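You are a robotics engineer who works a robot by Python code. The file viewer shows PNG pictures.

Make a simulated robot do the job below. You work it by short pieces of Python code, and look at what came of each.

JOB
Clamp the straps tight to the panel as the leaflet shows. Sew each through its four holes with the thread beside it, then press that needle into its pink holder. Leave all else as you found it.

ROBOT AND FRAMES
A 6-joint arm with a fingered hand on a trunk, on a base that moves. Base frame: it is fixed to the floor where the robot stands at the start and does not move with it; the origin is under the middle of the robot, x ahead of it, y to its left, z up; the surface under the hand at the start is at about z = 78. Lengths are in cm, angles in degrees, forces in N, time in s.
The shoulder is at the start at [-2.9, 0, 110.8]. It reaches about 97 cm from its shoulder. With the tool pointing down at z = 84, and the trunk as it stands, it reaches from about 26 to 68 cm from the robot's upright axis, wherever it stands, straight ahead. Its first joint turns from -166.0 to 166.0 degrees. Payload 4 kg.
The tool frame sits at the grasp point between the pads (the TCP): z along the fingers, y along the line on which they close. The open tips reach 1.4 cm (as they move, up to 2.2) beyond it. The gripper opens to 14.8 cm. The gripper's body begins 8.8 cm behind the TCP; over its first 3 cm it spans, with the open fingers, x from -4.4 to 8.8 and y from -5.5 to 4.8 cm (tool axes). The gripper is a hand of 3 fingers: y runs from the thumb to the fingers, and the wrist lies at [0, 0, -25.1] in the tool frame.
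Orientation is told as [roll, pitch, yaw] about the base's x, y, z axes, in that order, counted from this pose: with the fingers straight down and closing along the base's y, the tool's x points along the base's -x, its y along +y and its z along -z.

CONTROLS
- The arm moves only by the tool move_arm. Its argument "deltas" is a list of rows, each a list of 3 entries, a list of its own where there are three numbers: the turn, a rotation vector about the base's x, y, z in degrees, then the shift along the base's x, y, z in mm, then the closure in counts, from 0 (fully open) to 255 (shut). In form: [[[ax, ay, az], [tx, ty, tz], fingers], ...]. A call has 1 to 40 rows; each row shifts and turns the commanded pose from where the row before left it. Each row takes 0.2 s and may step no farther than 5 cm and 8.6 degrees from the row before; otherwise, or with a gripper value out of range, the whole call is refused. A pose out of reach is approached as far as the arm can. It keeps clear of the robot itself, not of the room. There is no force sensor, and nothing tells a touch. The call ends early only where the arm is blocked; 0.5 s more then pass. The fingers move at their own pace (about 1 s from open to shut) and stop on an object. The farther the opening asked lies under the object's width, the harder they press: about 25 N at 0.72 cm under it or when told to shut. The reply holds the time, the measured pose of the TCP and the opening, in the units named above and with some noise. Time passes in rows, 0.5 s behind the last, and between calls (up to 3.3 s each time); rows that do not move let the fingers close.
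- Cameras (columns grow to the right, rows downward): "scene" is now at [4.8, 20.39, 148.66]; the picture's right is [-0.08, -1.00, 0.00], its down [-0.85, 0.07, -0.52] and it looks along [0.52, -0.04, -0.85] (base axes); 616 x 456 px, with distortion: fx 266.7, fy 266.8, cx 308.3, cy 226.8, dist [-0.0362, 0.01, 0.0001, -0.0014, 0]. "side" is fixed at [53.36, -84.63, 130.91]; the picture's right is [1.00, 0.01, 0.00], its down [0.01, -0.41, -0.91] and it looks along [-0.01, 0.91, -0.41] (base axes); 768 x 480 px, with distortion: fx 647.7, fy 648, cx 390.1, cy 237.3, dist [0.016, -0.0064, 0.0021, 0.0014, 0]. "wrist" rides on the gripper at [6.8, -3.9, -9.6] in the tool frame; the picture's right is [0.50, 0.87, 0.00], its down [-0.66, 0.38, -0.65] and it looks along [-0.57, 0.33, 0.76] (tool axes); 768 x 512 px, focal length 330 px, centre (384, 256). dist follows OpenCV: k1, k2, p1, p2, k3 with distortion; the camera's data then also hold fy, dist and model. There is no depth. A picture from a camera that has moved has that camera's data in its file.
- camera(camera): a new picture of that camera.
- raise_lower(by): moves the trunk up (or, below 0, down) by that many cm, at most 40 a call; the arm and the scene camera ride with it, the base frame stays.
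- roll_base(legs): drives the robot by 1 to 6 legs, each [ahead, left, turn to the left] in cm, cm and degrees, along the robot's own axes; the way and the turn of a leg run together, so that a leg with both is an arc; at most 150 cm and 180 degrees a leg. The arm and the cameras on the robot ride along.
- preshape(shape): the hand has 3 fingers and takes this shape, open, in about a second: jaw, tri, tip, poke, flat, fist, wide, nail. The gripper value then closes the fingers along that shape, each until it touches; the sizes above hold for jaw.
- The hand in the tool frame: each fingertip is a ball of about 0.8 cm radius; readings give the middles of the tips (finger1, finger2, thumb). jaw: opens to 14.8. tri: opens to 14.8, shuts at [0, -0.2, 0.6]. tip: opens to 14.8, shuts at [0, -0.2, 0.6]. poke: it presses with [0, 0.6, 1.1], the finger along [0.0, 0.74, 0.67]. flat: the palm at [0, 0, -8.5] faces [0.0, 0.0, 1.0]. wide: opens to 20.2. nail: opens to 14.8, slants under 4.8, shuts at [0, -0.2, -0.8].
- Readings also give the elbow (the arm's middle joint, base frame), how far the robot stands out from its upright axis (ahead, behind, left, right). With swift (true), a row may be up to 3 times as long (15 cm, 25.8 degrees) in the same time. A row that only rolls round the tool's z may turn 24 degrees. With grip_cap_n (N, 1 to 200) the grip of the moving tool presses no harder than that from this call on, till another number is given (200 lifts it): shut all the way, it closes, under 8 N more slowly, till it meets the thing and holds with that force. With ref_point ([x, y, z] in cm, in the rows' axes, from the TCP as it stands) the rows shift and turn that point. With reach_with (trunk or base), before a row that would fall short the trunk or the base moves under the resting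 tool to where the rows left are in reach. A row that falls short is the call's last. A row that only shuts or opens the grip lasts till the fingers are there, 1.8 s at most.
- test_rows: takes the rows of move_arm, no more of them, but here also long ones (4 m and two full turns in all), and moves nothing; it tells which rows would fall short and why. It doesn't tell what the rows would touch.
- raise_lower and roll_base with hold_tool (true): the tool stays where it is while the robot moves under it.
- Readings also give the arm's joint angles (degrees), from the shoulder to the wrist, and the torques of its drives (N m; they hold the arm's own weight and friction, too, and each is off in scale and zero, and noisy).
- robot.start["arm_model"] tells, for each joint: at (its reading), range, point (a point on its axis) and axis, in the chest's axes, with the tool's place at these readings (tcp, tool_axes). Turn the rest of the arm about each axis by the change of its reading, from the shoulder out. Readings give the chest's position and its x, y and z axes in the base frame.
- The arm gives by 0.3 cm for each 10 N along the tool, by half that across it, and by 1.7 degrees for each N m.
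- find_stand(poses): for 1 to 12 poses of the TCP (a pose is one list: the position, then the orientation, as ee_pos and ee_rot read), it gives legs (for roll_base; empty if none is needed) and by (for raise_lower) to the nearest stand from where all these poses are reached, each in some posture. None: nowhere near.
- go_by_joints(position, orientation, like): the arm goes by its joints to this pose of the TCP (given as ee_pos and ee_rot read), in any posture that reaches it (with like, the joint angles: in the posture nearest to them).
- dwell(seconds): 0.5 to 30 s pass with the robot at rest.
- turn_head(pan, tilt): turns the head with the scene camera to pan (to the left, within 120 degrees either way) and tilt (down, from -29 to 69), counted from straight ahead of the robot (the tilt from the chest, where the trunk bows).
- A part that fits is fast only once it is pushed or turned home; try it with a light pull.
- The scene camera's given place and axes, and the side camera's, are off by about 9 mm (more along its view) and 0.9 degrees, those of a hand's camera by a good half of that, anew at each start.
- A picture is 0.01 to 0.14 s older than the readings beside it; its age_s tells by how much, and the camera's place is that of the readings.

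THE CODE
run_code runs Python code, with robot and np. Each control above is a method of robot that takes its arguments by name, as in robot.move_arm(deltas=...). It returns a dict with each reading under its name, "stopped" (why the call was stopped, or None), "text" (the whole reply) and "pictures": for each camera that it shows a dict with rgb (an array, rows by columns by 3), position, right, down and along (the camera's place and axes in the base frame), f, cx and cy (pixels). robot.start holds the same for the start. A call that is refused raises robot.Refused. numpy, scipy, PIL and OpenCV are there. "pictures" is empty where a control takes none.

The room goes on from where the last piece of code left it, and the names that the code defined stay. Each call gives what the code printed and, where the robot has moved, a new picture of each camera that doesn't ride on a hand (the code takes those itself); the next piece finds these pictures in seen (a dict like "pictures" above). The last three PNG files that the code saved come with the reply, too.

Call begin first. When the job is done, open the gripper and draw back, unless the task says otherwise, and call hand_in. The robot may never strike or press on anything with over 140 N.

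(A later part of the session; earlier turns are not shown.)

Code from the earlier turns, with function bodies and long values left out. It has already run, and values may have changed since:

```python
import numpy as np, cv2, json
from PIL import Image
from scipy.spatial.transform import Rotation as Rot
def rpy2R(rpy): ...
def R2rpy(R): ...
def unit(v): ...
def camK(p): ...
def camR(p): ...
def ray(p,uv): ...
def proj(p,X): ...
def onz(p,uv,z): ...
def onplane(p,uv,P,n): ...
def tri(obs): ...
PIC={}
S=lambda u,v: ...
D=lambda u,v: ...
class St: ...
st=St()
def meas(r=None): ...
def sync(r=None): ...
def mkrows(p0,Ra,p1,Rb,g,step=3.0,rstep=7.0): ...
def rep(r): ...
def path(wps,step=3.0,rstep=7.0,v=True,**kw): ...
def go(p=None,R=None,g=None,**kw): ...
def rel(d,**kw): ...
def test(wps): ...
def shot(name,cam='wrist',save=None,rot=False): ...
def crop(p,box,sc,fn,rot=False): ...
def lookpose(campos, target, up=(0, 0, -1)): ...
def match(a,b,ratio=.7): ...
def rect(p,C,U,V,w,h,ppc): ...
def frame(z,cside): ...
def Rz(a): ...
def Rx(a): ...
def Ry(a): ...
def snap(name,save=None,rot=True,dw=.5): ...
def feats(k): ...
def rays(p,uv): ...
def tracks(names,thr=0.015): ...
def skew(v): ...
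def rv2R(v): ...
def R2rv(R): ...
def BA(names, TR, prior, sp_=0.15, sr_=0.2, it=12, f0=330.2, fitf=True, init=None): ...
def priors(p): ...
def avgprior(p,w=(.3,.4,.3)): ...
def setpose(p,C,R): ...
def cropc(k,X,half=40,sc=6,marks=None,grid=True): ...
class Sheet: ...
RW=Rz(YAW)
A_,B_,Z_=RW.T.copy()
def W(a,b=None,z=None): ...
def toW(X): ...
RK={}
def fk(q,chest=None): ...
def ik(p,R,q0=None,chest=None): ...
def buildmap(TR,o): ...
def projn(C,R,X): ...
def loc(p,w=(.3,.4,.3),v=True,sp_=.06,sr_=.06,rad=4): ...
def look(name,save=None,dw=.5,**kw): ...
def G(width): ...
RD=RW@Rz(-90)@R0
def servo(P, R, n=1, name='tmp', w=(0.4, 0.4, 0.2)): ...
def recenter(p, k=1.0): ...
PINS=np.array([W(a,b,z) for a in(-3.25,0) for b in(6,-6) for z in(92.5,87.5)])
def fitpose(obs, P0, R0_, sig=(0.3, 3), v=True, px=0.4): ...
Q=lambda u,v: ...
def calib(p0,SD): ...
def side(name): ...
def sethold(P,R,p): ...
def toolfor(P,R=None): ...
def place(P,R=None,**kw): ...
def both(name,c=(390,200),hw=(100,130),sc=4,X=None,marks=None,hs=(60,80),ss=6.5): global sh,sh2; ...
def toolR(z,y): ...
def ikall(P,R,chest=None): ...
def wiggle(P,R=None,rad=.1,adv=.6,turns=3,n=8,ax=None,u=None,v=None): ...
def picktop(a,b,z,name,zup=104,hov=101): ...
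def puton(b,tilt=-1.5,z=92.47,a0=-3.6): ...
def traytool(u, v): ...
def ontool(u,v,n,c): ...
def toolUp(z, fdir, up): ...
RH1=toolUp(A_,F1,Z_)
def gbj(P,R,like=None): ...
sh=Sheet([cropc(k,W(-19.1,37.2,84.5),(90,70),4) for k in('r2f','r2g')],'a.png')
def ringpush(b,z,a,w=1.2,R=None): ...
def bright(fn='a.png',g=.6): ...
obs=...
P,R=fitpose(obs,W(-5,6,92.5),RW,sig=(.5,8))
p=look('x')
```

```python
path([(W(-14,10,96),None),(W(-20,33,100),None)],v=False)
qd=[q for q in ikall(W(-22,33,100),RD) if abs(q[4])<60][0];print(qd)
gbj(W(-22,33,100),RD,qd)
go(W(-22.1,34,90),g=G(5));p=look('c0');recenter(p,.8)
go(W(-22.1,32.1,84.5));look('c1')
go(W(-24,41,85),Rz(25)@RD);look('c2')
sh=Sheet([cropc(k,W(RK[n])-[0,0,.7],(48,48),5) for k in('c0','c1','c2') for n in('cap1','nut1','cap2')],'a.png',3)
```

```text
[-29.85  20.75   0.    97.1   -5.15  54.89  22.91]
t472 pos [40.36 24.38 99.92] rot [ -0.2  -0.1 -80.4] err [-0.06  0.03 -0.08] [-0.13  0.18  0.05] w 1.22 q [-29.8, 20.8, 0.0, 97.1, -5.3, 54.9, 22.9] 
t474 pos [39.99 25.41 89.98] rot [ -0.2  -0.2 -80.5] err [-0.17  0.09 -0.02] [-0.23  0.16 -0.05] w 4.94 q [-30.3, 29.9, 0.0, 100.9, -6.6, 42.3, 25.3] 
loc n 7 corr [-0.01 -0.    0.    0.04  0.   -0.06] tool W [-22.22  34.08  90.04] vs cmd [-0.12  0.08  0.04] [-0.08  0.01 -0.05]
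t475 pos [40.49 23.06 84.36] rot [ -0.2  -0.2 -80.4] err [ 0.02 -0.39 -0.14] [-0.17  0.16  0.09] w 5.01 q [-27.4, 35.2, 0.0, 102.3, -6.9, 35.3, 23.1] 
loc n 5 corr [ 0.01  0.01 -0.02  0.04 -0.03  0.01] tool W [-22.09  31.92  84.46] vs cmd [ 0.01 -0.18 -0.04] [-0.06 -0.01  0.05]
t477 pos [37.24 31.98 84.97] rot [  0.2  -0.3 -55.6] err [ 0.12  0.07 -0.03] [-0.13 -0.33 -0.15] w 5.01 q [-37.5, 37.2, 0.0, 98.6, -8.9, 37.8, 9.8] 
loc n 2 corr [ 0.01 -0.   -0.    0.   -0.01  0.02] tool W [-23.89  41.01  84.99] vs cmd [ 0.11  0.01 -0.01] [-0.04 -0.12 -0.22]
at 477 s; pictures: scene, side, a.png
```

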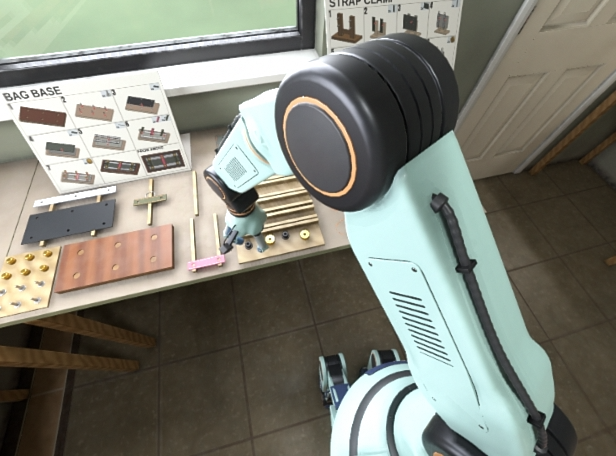

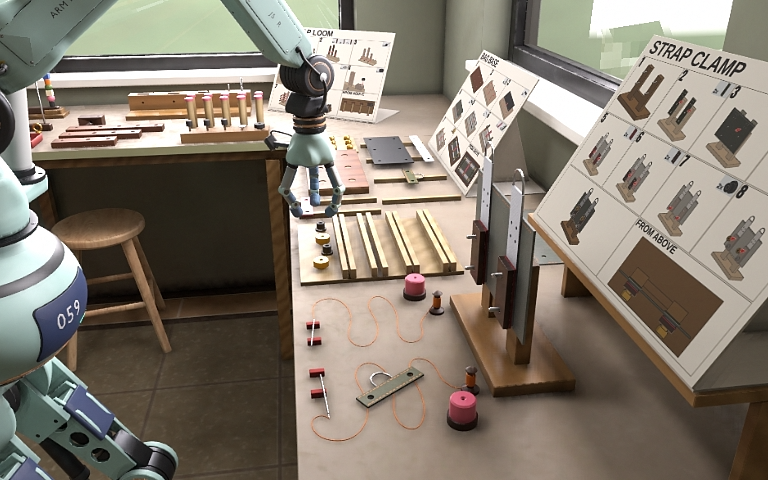

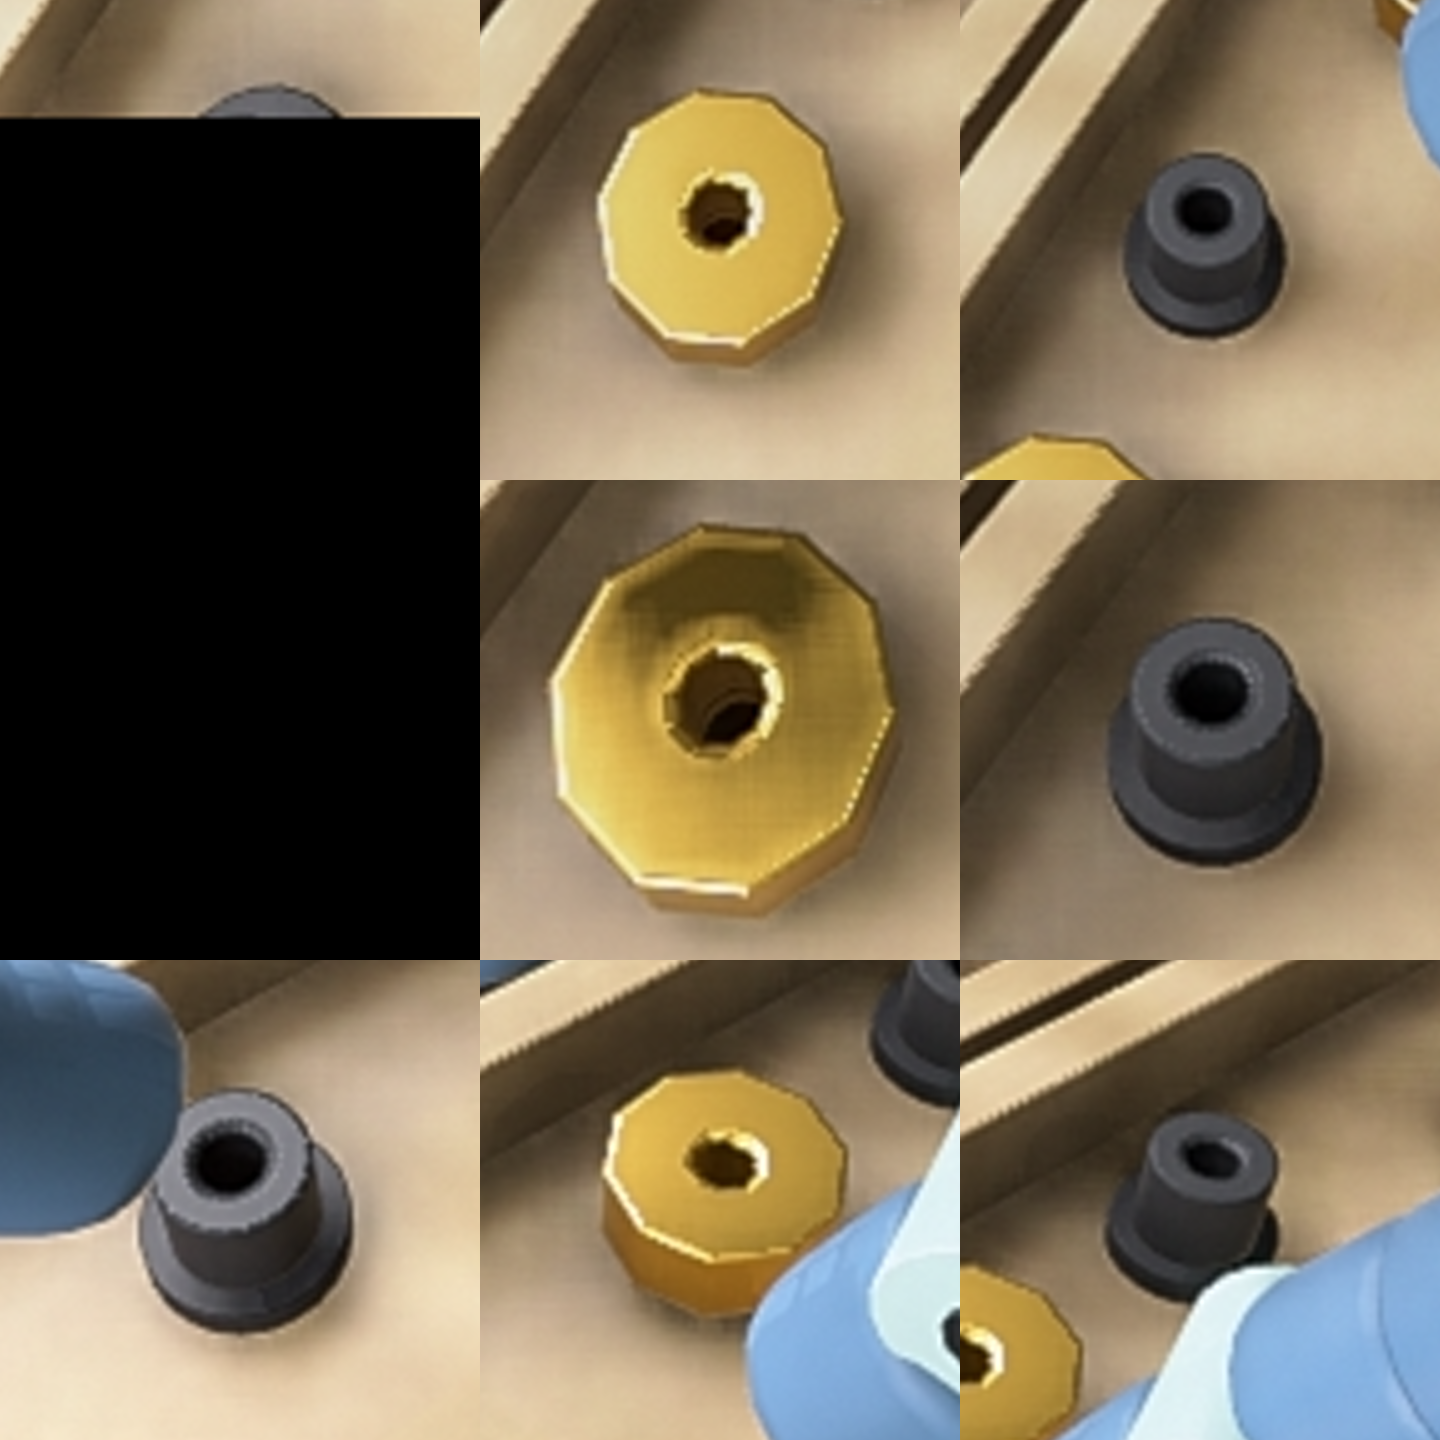

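```python
for n,v in dict(nut1=[(722,213),(722,702),(726,1160)],cap2=[(1206,210),(1212,689),(1213,1157)]).items(): X,e=sh.tri(*v);print(n,toW(X),RK[n],np.abs(e).max())
print(toW(onz(*sh(231,1160),80.2)),RK['cap1'])
print('cap body',[toW(onz(*sh(*q),80.2)) for q in((1131,690),(1294,688))],'flange',[toW(onz(*sh(*q),78.95)) for q in((1107,762),(1323,755))],'nut',[toW(onz(*sh(*q),80.2)) for q in((550,683),(893,713))])
print('rail top edge',toW(onz(*sh(1050,620),80.45)),toW(onz(*sh(1200,1043),80.45)),'rail foot',toW(onz(*sh(1050,720),78.6)),toW(onz(*sh(1200,1095),78.6)))
go(W(-22.1,32.09,84),RD,G(2.1),v=False);p=look('c3');recenter(p,.8);go(W(-22.1,32.09,80.35),RD,step=.8);p=look('c4');a=cropc(p,(385,215),(90,80),3.5)
go(g=255,v=False);p=look('c5');print(st.last['fingertips'],st.last['grip_width']);rel([0,0,4],step=1);p=look('c6');Sheet([a,cropc(p,(385,215),(90,80),3.5)],'a.png')
```

```text
nut1 [-22.71  36.69  80.3 ] [-22.67  36.71  80.23] 1.6
cap2 [-22.15  32.12  80.37] [-22.08  32.09  80.2 ] 1.3
[-22.58  43.02  80.2 ] [-22.66  43.04  80.2 ]
cap body [array([-21.51,  32.45,  80.2 ]), array([-22.86,  31.65,  80.2 ])] flange [array([-21.31,  32.7 ,  78.95]), array([-23.18,  31.54,  78.95])] nut [array([-21.5 ,  37.26,  80.2 ]), array([-23.99,  36.08,  80.2 ])]
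rail top edge [-20.5   32.31  80.45] [-20.54  30.78  80.45] rail foot [-20.41  32.45  78.6 ] [-20.06  29.72  78.6 ]
loc n 10 corr [ 0.02  0.01 -0.01  0.03 -0.05  0.03] tool W [-21.92  32.09  83.98] vs cmd [ 0.18  0.   -0.02] [ 0.15 -0.07  0.28]
t480 pos [40.39 23.13 80.54] rot [  0.1   0.1 -80.6] err [-0.09 -0.31  0.19] [ 0.12 -0.08 -0.15] w 2.23 q [-27.1, 39.7, 0.0, 102.4, -7.4, 30.4, 23.8] 
loc n 6 corr [-0.    0.03 -0.03  0.1  -0.02 -0.03] tool W [-22.19  32.01  80.44] vs cmd [-0.09 -0.08  0.09] [ 0.23 -0.25 -0.21]
loc n 4 corr [ 0.01  0.01 -0.01  0.04 -0.02  0.  ] tool W [-22.14  32.08  80.34] vs cmd [-0.04 -0.01 -0.01] [ 0.17 -0.14 -0.15]
[[0.94, 0.55, 0.62], [-1.24, 0.62, 0.51], [-0.07, -1.19, 0.37]] 1.4
t484 pos [40.35 23.34 84.35] rot [  0.1   0.3 -80.6] err [-0.13 -0.1   0.  ] [ 0.31 -0.05 -0.15] w 1.4 q [-27.4, 35.1, 0.0, 102.9, -6.6, 34.5, 23.2] 
loc n 10 corr [-0.01  0.01 -0.01  0.03  0.01 -0.01] tool W [-22.2   32.05  84.32] vs cmd [-0.1  -0.04 -0.03] [ 0.21 -0.03 -0.12]
at 484 s; pictures: scene, side, a.png
```

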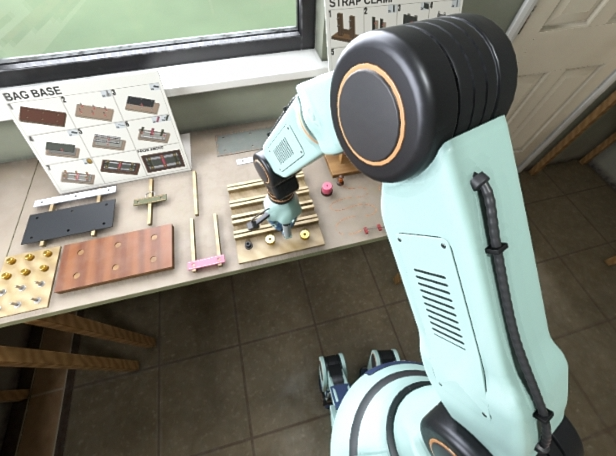

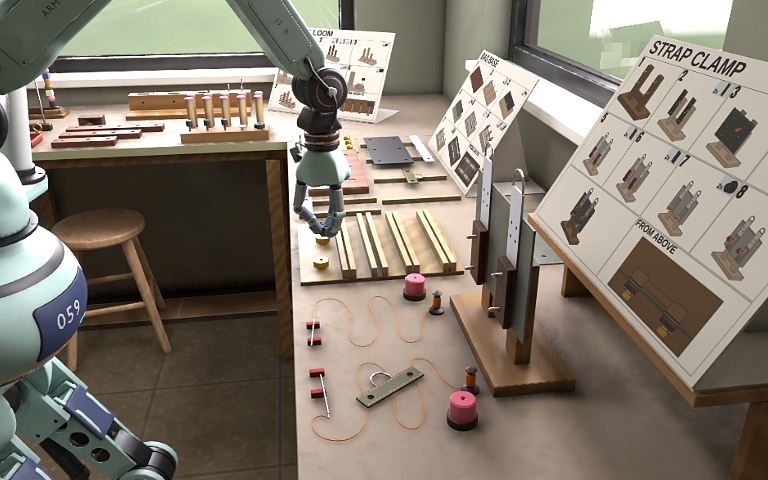

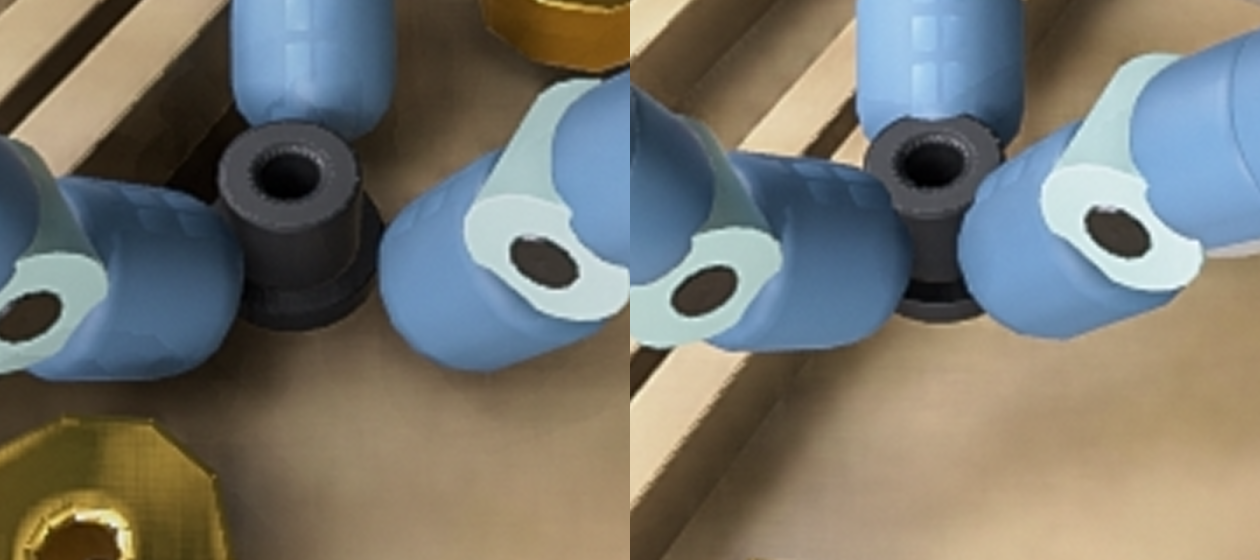

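```python
def tolevel(R=None,like=None):
    R=RH1 if R is None else R
    go(W(-22,33,102),RD,v=False);qs=ikall(W(-18,30,102),R);q=[q for q in qs if q[5]<0][0] if like is None else like;gbj(W(-18,30,102),R,q)
tolevel()
path([(W(-14,10,96),None),(W(-9,-6,89),None)],v=False);go(W(-5.7,-6,87.5),step=1);p=both('c7',c=(385,215),hw=(70,70),sc=6,marks=PINS,X=W(-4,-6,87.5),hs=(30,60),ss=11);bright();print(st.last['fingertips'])
```

```text
Traceback (most recent call last):
  File "code71", line 5, in <module>
    tolevel()
    ~~~~~~~^^
  File "code71", line 4, in tolevel
    go(W(-22,33,102),RD,v=False);qs=ikall(W(-18,30,102),R);q=[q for q in qs if q[5]<0][0] if like is None else like;gbj(W(-18,30,102),R,q)
                                                                                                                    ~~~^^^^^^^^^^^^^^^^^^^
  File "code39", line 6, in gbj
    r=robot.go_by_joints(position=[float(x) for x in P],orientation=[float(x) for x in R2rpy(R)],**kw);st.last=r;st.p,st.R=np.array(P,float),R;rep(r)
Refused: it found no way there; nothing moved
at 486 s; pictures: scene, side
```

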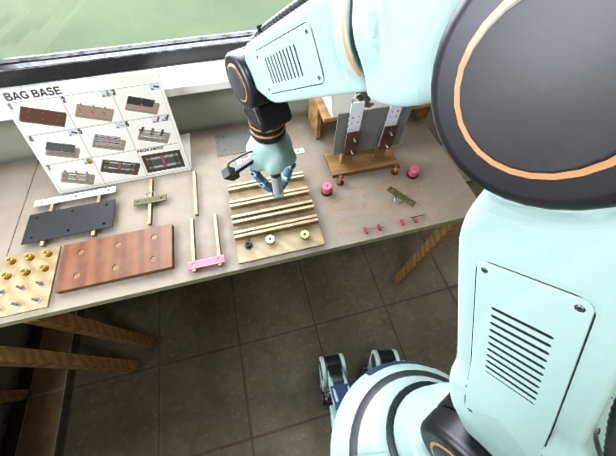

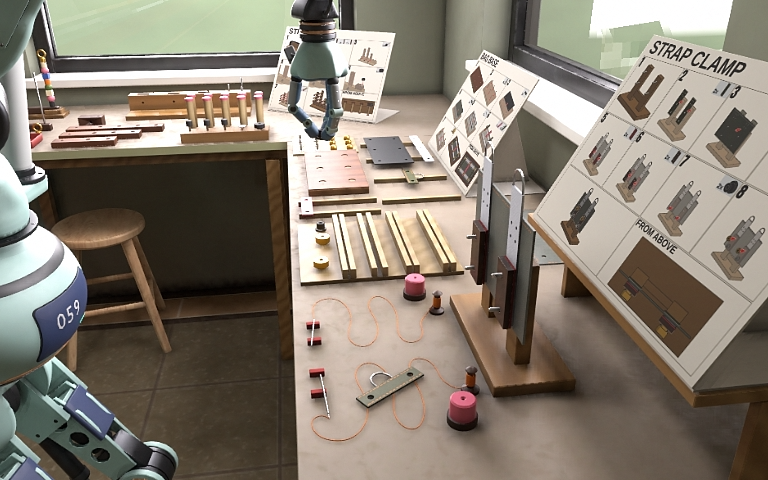

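```python
def tolevel(R=None):
    R=RH1 if R is None else R
    go(W(-22,30,106),RD,v=False)
    for P_ in(W(-20,33,99),W(-20,35,102),W(-20,35,97)):
        q=[q for q in ikall(P_,R) if q[5]<0][0]
        try: gbj(P_,R,q);return
        except robot.Refused as e: print(e)
    raise RuntimeError
tolevel()
path([(W(-14,10,96),None),(W(-9,-6,89),None)],v=False);go(W(-5.7,-6,87.5),step=1);p=both('c7',c=(385,215),hw=(70,70),sc=6,marks=PINS,X=W(-4,-6,87.5),hs=(30,60),ss=11);bright();print(st.last['fingertips'])
```

```text
it found no way there; nothing moved
it found no way there; nothing moved
it found no way there; nothing moved
Traceback (most recent call last):
  File "code72", line 10, in <module>
    tolevel()
    ~~~~~~~^^
  File "code72", line 9, in tolevel
    raise RuntimeError
RuntimeError
at 487 s; pictures: scene, side
```

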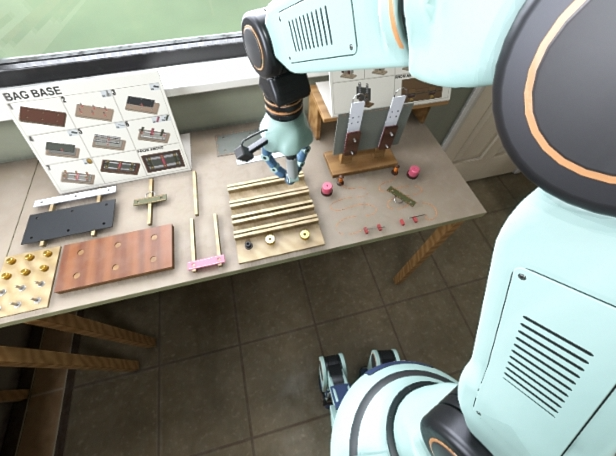

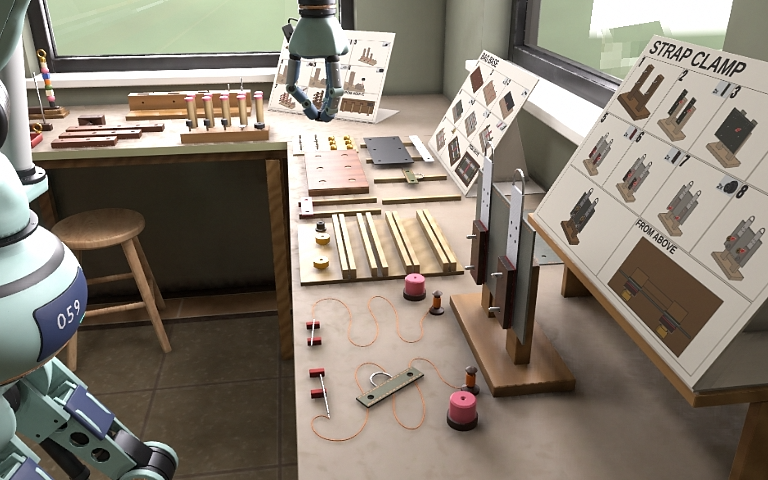

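```python
def jpath(qs,n=None):
    q0=np.array(st.last['joint angles'],float);w=[]
    p0,Ra=fk(q0);dp=st.p-p0;dR=st.R@Ra.T
    for q1 in qs:
        m=int(np.ceil(np.abs(q1-q0).max()/5.5))
        for t in np.arange(1,m+1)/m:
            a,b=fk(q0+(q1-q0)*t);w.append((a+dp,Rot.from_matrix(dR@b).as_matrix()))
        q0=q1
    return w
qh=[q for q in ikall(W(-18,30,102),RH1) if q[5]<0][0];q0=np.array(st.last['joint angles']);qm=(q0+qh)/2;qm[5]=-15;qm[4]=q0[4];qm[6]=q0[6]
w=jpath([qm,qh]);print(len(w),np.array([toW(a) for a,b in w[::3]]));print(test(w[:40]))
```

```text
30 [[-20.97  30.74 104.66]
 [-18.22  32.97 101.17]
 [-16.03  35.16  98.48]
 [-14.46  37.22  96.61]
 [-13.54  39.06  95.56]
 [-13.16  40.36  95.28]
 [-12.95  40.02  95.66]
 [-13.2   38.3   96.58]
 [-14.16  35.58  98.06]
 [-15.99  32.31 100.16]]
every row is in reach
fingertips at the last pose, as now bent (base frame): [[45.5, 22.2, 103.0], [45.7, 21.1, 101.1], [45.2, 23.2, 101.3]]
at 487 s; pictures: scene, side
```

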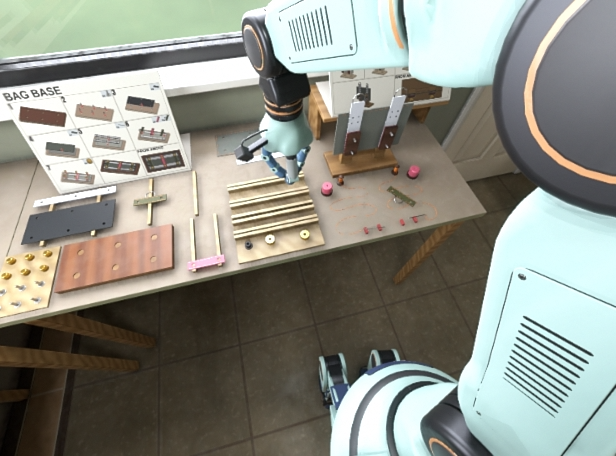

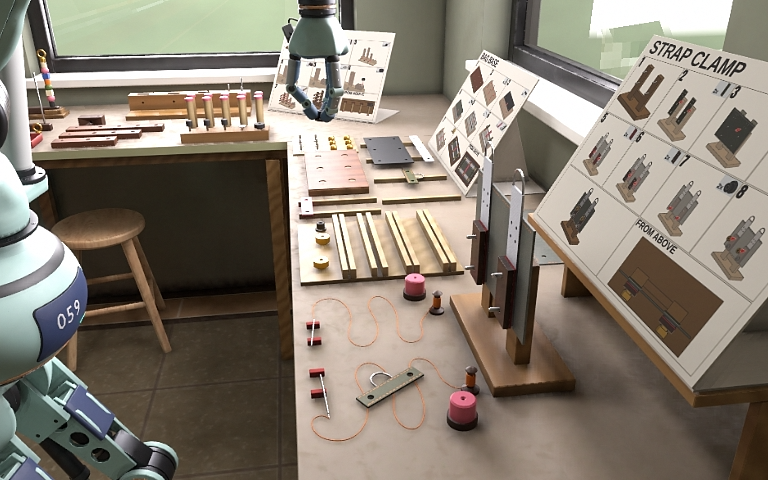

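```python
path(w,rstep=8.5)
path([(W(-14,10,96),RH1),(W(-9,-6,89),None)],v=False);go(W(-5.7,-6,87.5),step=1);p=both('c7',c=(385,215),hw=(70,70),sc=6,marks=PINS,X=W(-4,-6,87.5),hs=(30,60),ss=11);bright();print(st.last['fingertips'])
```

```text
t493 pos [ 44.94  22.21 101.91] rot [ 90.2  60.4 -80.3] err [-0.16  0.01 -0.02] [ 0.22 -0.01 -0.21] w 1.41 q [-34.5, 34.2, 0.0, 139.5, 24.5, -92.8, 56.3] 
t498 pos [ 62.89 -11.58  87.4 ] rot [ 90.2  60.4 -80.2] err [-0.08 -0.17 -0.1 ] [ 0.41 -0.03  0.08] w 1.34 q [18.8, 60.9, 0.0, 101.4, -28.6, -82.8, 67.5] 
loc n 0 corr [0. 0. 0. 0. 0. 0.] tool W [-5.76 -6.08 87.41] vs cmd [-0.06 -0.08 -0.09] [ 0.3  -0.02  0.04]
[[1.03, 0.45, 0.53], [-1.11, 0.51, 0.51], [-0.07, -1.19, 0.37]]
at 499 s; pictures: scene, side, a.png
```

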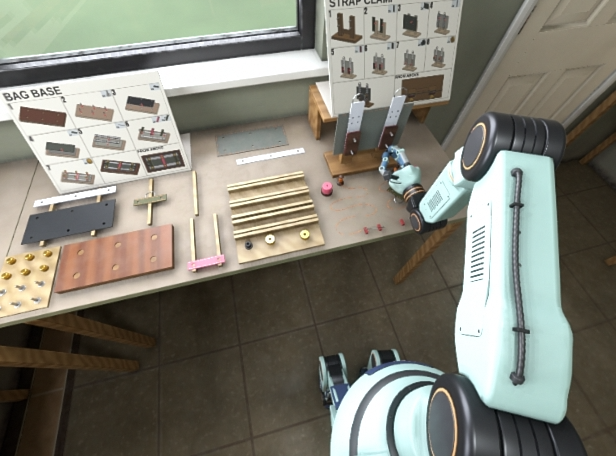

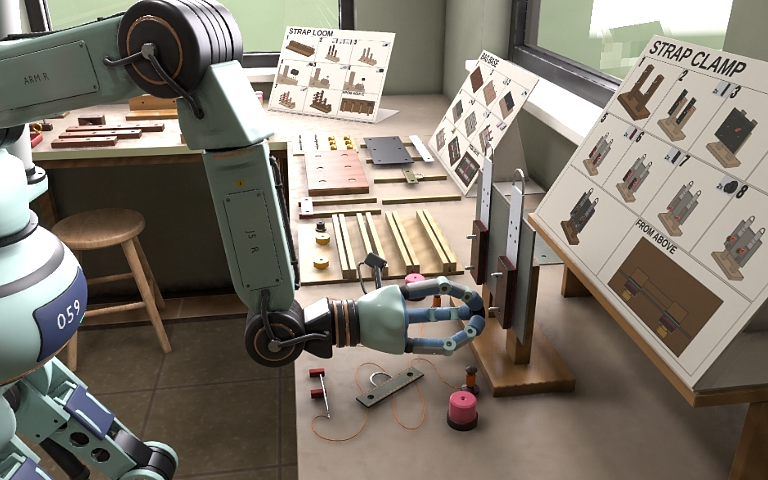

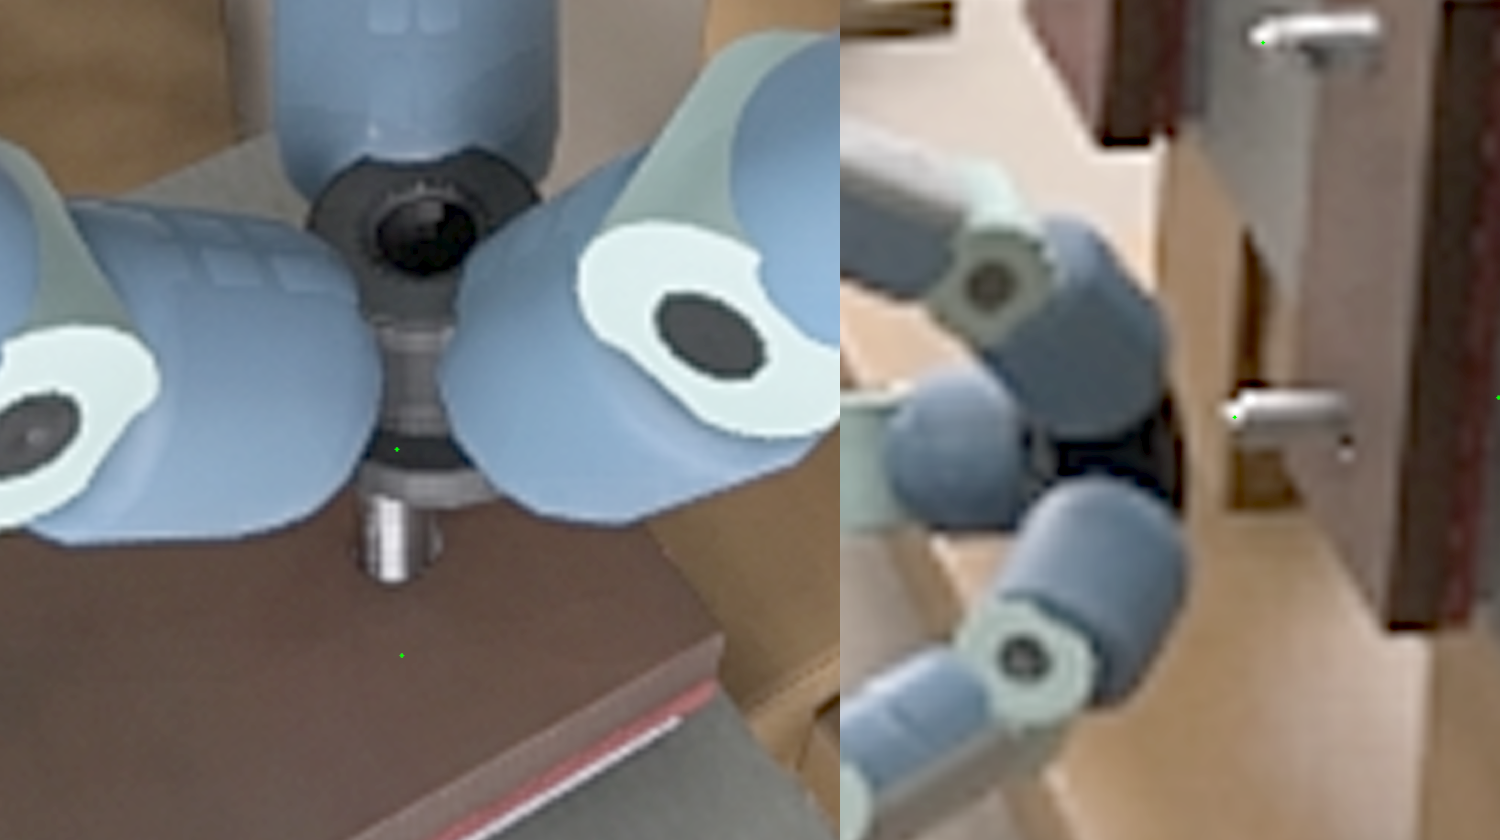

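```python
p=PIC['c7'];d=PIC['c7s']
print('top in tool',ontool(*sh(425,232)[1],np.array([0,0,1.]),0.05),'W',toW(onplane(*sh(425,232),W(-5.7,0,0),A_)))
print('pin base',toW(onplane(*sh(398,548),W(-2.05,0,0),A_)))
print('tri',toW(tri([sh(425,232),sh(1045,460)])[0]),tri([sh(425,232),sh(1045,460)])[1])
tips=p['TP']+np.array(st.last['fingertips'])@p['TR'].T
def circ(C,n,r,N=40):
    n=unit(n);u=unit(np.cross(n,[.3,.5,.8]));v=np.cross(n,u);t=np.linspace(0,2*np.pi,N,endpoint=False);return C+r*(np.outer(np.cos(t),u)+np.outer(np.sin(t),v))
C=onplane(*sh(425,232),W(-5.7,0,0),A_);mk=np.vstack([tips,circ(C,A_,.78),circ(C+1.65*A_,A_,1.1),circ(C+1.35*A_,A_,1.1),W(-3.3,-6,87.5)])
a=cropc(p,(385,215),(60,60),6,marks=mk);b=cropc(d,W(-4.5,-6,87.5),(30,30),12,marks=mk);Image.fromarray(np.hstack([a[0],b[0]])).save('a.png');bright()
```

```text
top in tool [-0.05 -0.18  0.05] W [-5.7  -5.95 87.28]
pin base [-2.05 -5.88 87.57]
tri [-5.55 -6.08 87.18] [array([-0.4,  0.7]), array([ 0.1, -0.2])]
at 499 s; pictures: a.png
```

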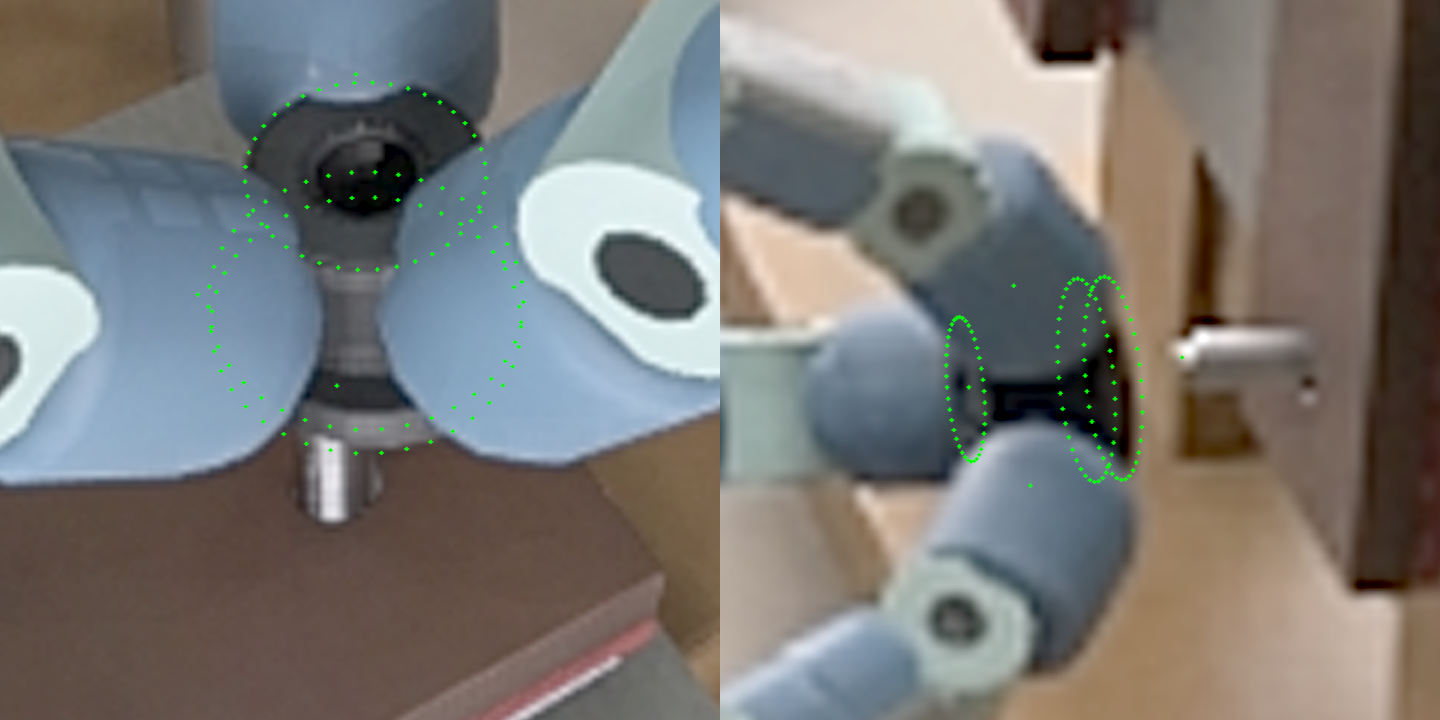

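```python
sethold(W(-4.15,-6.06,87.22),RW,PIC['c7'])
place(W(-3.6,-6,87.5),v=False);p=both('c8',c=(385,215),hw=(60,60),sc=5,marks=PINS,X=W(-4,-6,87.5),hs=(30,60),ss=10);bright();Image.open('a.png').save('b.png')
wiggle(W(-3.6,-6,87.5),rad=.09,adv=.7);place(W(-2.5,-6,87.5),step=.1);p=both('c9',c=(385,215),hw=(60,60),sc=5,marks=PINS,X=W(-4,-6,87.5),hs=(30,60),ss=10);bright();print(st.last['fingertips'],st.last['joint torques'])
```

```text
loc n 0 corr [0. 0. 0. 0. 0. 0.] tool W [-5.25 -5.98 87.73] vs cmd [-0.1  -0.04 -0.05] [ 0.32 -0.    0.06]
t505 pos [ 63.94 -11.45  87.79] rot [ 90.1  60.4 -80.5] err [-0.25 -0.31  0.01] [ 0.4   0.02 -0.14] w 1.4 q [18.2, 60.7, 0.0, 100.0, -27.9, -81.2, 68.0] 
t506 pos [ 64.45 -11.28  87.61] rot [ 90.   60.4 -80.5] err [-0.13 -0.21 -0.17] [ 0.4   0.07 -0.05] w 1.4 q [17.9, 60.8, 0.0, 99.2, -27.7, -80.6, 68.2] 
loc n 0 corr [0. 0. 0. 0. 0. 0.] tool W [-4.16 -6.05 87.66] vs cmd [-0.11 -0.11 -0.12] [ 0.28 -0.04 -0.05]
[[1.03, 0.45, 0.53], [-1.11, 0.51, 0.51], [-0.07, -1.19, 0.37]] [-2.42, -18.26, 0.82, -4.48, -0.98, -1.23, -0.03]
at 507 s; pictures: scene, side, b.png, a.png
```

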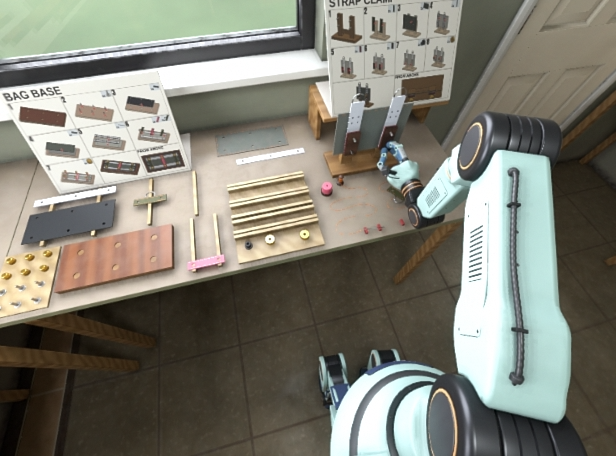

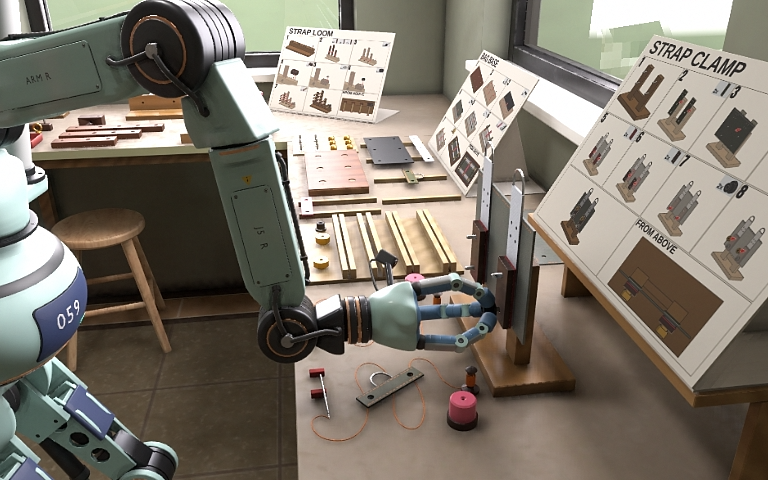

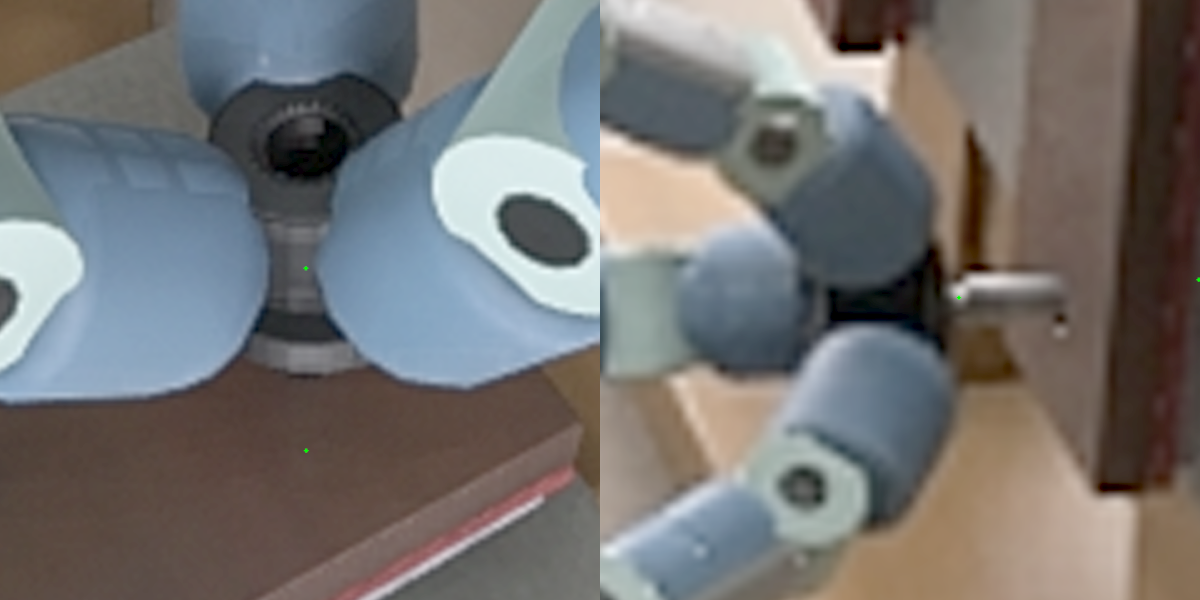

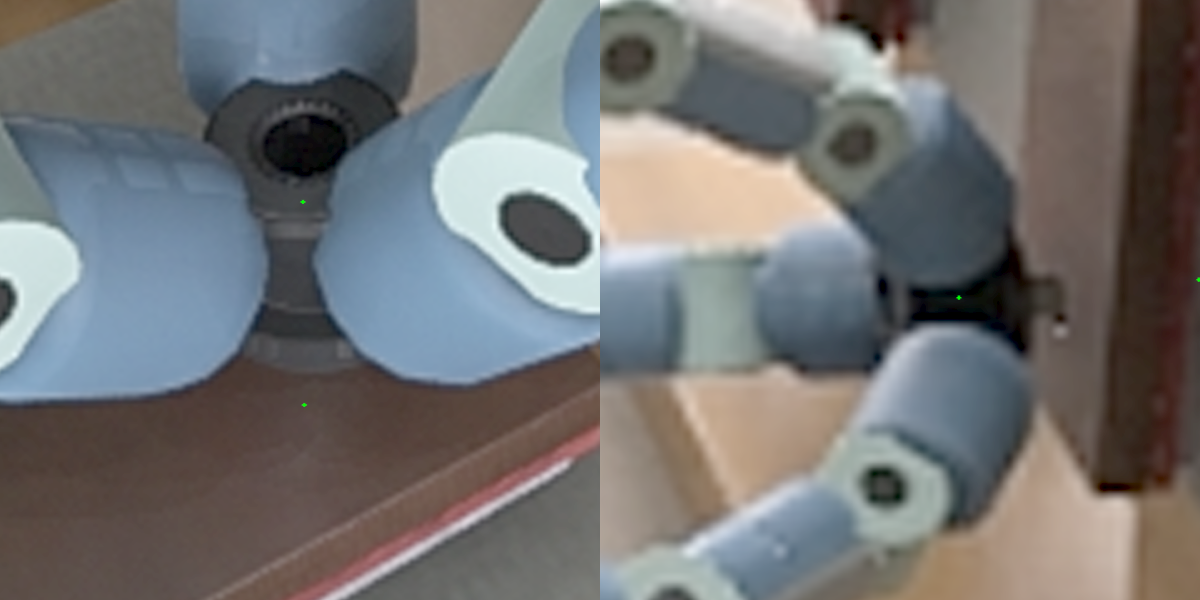

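```python
def tq(n=4):
    a=[]
    for i in range(n): st.last=robot.dwell(seconds=.5);a.append(st.last['joint torques'])
    return np.mean(a,0)
its=[]
for a in(-2.2,-1.95,-1.75):
    place(W(a,-6,87.5),step=.07,v=False);p=look('x');print(a,st.last['joint torques'],st.last['fingertips']);d=side('x%g'%a);its.append(cropc(d,W(-2,-1,92),(40,70),5.5))
Sheet(its,'b.png');bright('b.png')
```

```text
loc n 0 corr [0. 0. 0. 0. 0. 0.] tool W [-3.96 -6.13 87.72] vs cmd [-0.21 -0.19 -0.06] [ 0.34 -0.01 -0.02]
-2.2 [-3.07, -18.1, 0.72, -3.92, -1.08, -1.05, -0.04] [[1.03, 0.45, 0.53], [-1.11, 0.51, 0.51], [-0.07, -1.19, 0.37]]
loc n 0 corr [0. 0. 0. 0. 0. 0.] tool W [-3.65 -6.07 87.77] vs cmd [-0.15 -0.13 -0.01] [ 0.33 -0.02 -0.07]
-1.95 [-2.7, -18.01, 0.43, -4.44, -1.06, -1.14, -0.08] [[1.03, 0.45, 0.53], [-1.11, 0.51, 0.51], [-0.07, -1.19, 0.37]]
loc n 0 corr [0. 0. 0. 0. 0. 0.] tool W [-3.52 -6.12 87.7 ] vs cmd [-0.22 -0.18 -0.08] [ 0.36 -0.08 -0.09]
-1.75 [-3.75, -18.69, 0.44, -5.28, -1.22, -1.17, -0.02] [[1.03, 0.45, 0.53], [-1.11, 0.51, 0.51], [-0.07, -1.19, 0.37]]
at 512 s; pictures: scene, side, b.png
```

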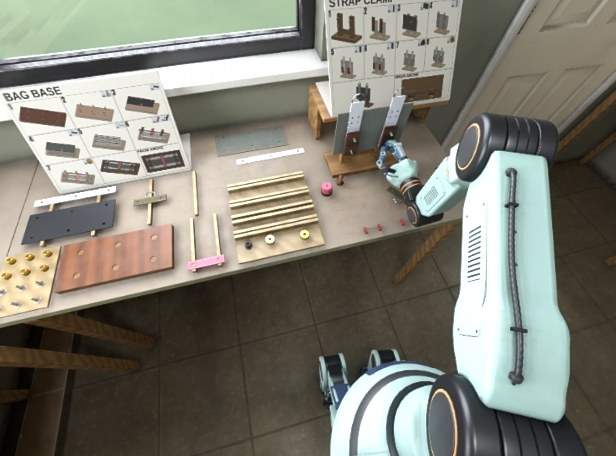

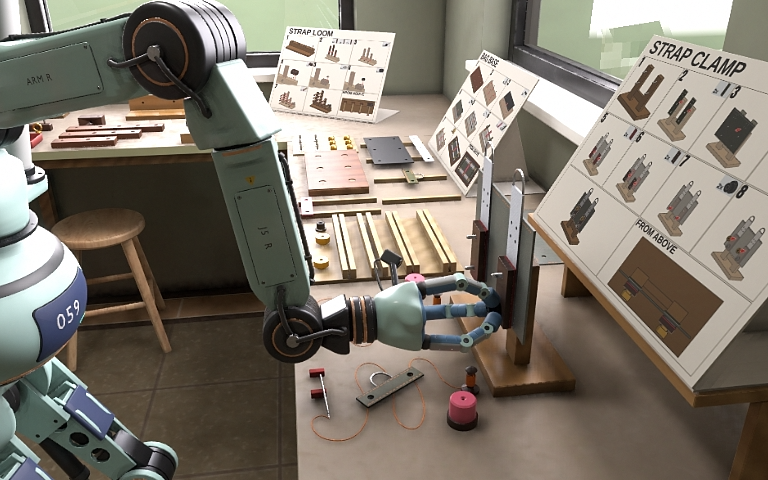

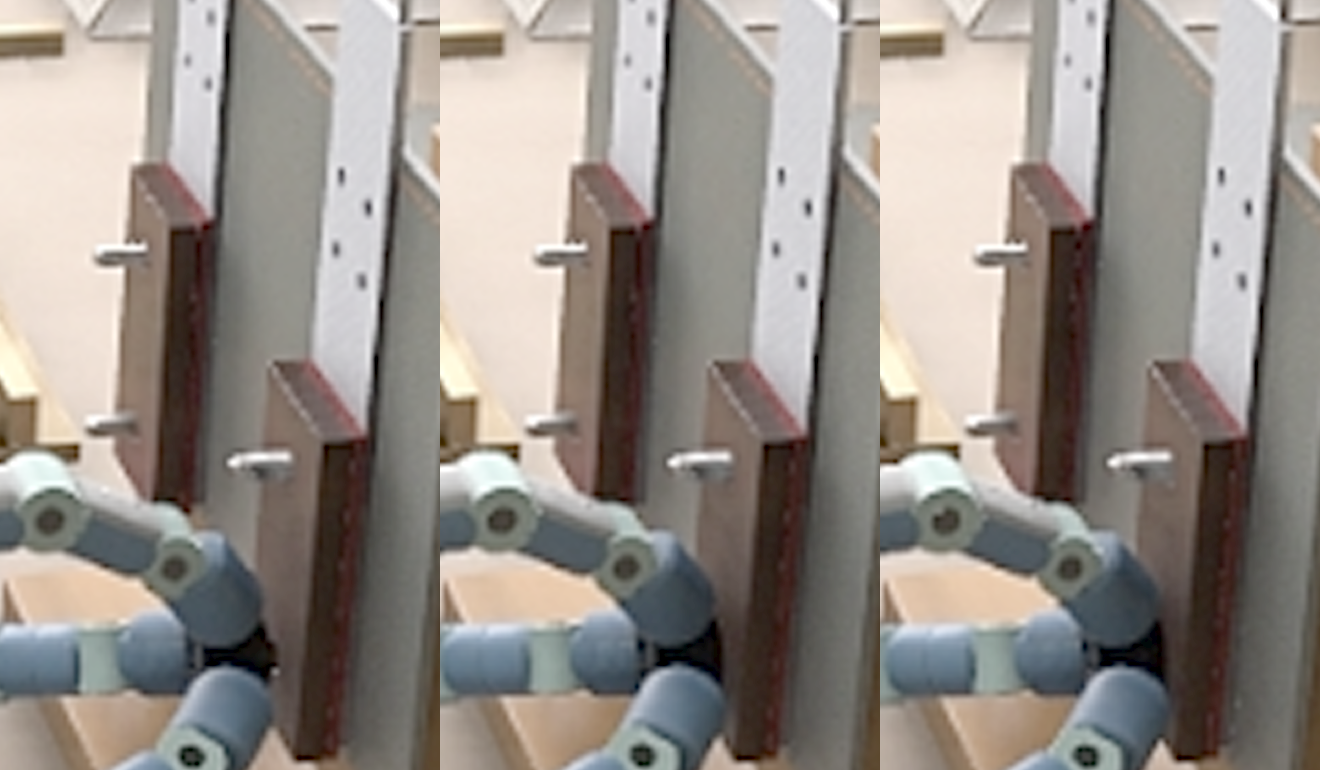

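```python
its=[]
for a in(-1.45,-1.9,-2.2):
    place(W(a,-6.05,87.5),step=.08,v=False);p=look('x');print(a,st.last['joint torques'],st.last['fingertips']);d=side('x%g'%a);its.append(cropc(d,W(-2,-1,91),(40,60),6))
Sheet(its,'b.png');bright('b.png')
```

```text
loc n 0 corr [0. 0. 0. 0. 0. 0.] tool W [-3.46 -6.18 87.74] vs cmd [-0.46 -0.19 -0.04] [ 0.41  0.03 -0.11]
-1.45 [-4.37, -20.79, 0.4, -9.88, -0.77, -1.31, -0.03] [[1.03, 0.41, 0.54], [-1.06, 0.5, 0.37], [0.03, -1.36, 0.42]]
loc n 0 corr [0. 0. 0. 0. 0. 0.] tool W [-3.55 -6.18 87.71] vs cmd [-0.1  -0.19 -0.07] [ 0.38 -0.12 -0.12]
-1.9 [-3.33, -18.43, 0.68, -5.34, -1.02, -1.14, -0.11] [[0.98, 0.5, 0.51], [-1.06, 0.5, 0.37], [-0.01, -1.24, 0.39]]
loc n 0 corr [0. 0. 0. 0. 0. 0.] tool W [-3.65 -6.17 87.71] vs cmd [ 0.1  -0.18 -0.07] [ 0.29 -0.01 -0.06]
-2.2 [-1.84, -18.47, 0.63, -3.61, -1.02, -1.77, -0.05] [[0.98, 0.5, 0.51], [-1.14, 0.57, 0.56], [-0.01, -1.24, 0.39]]
at 518 s; pictures: scene, side, b.png
```

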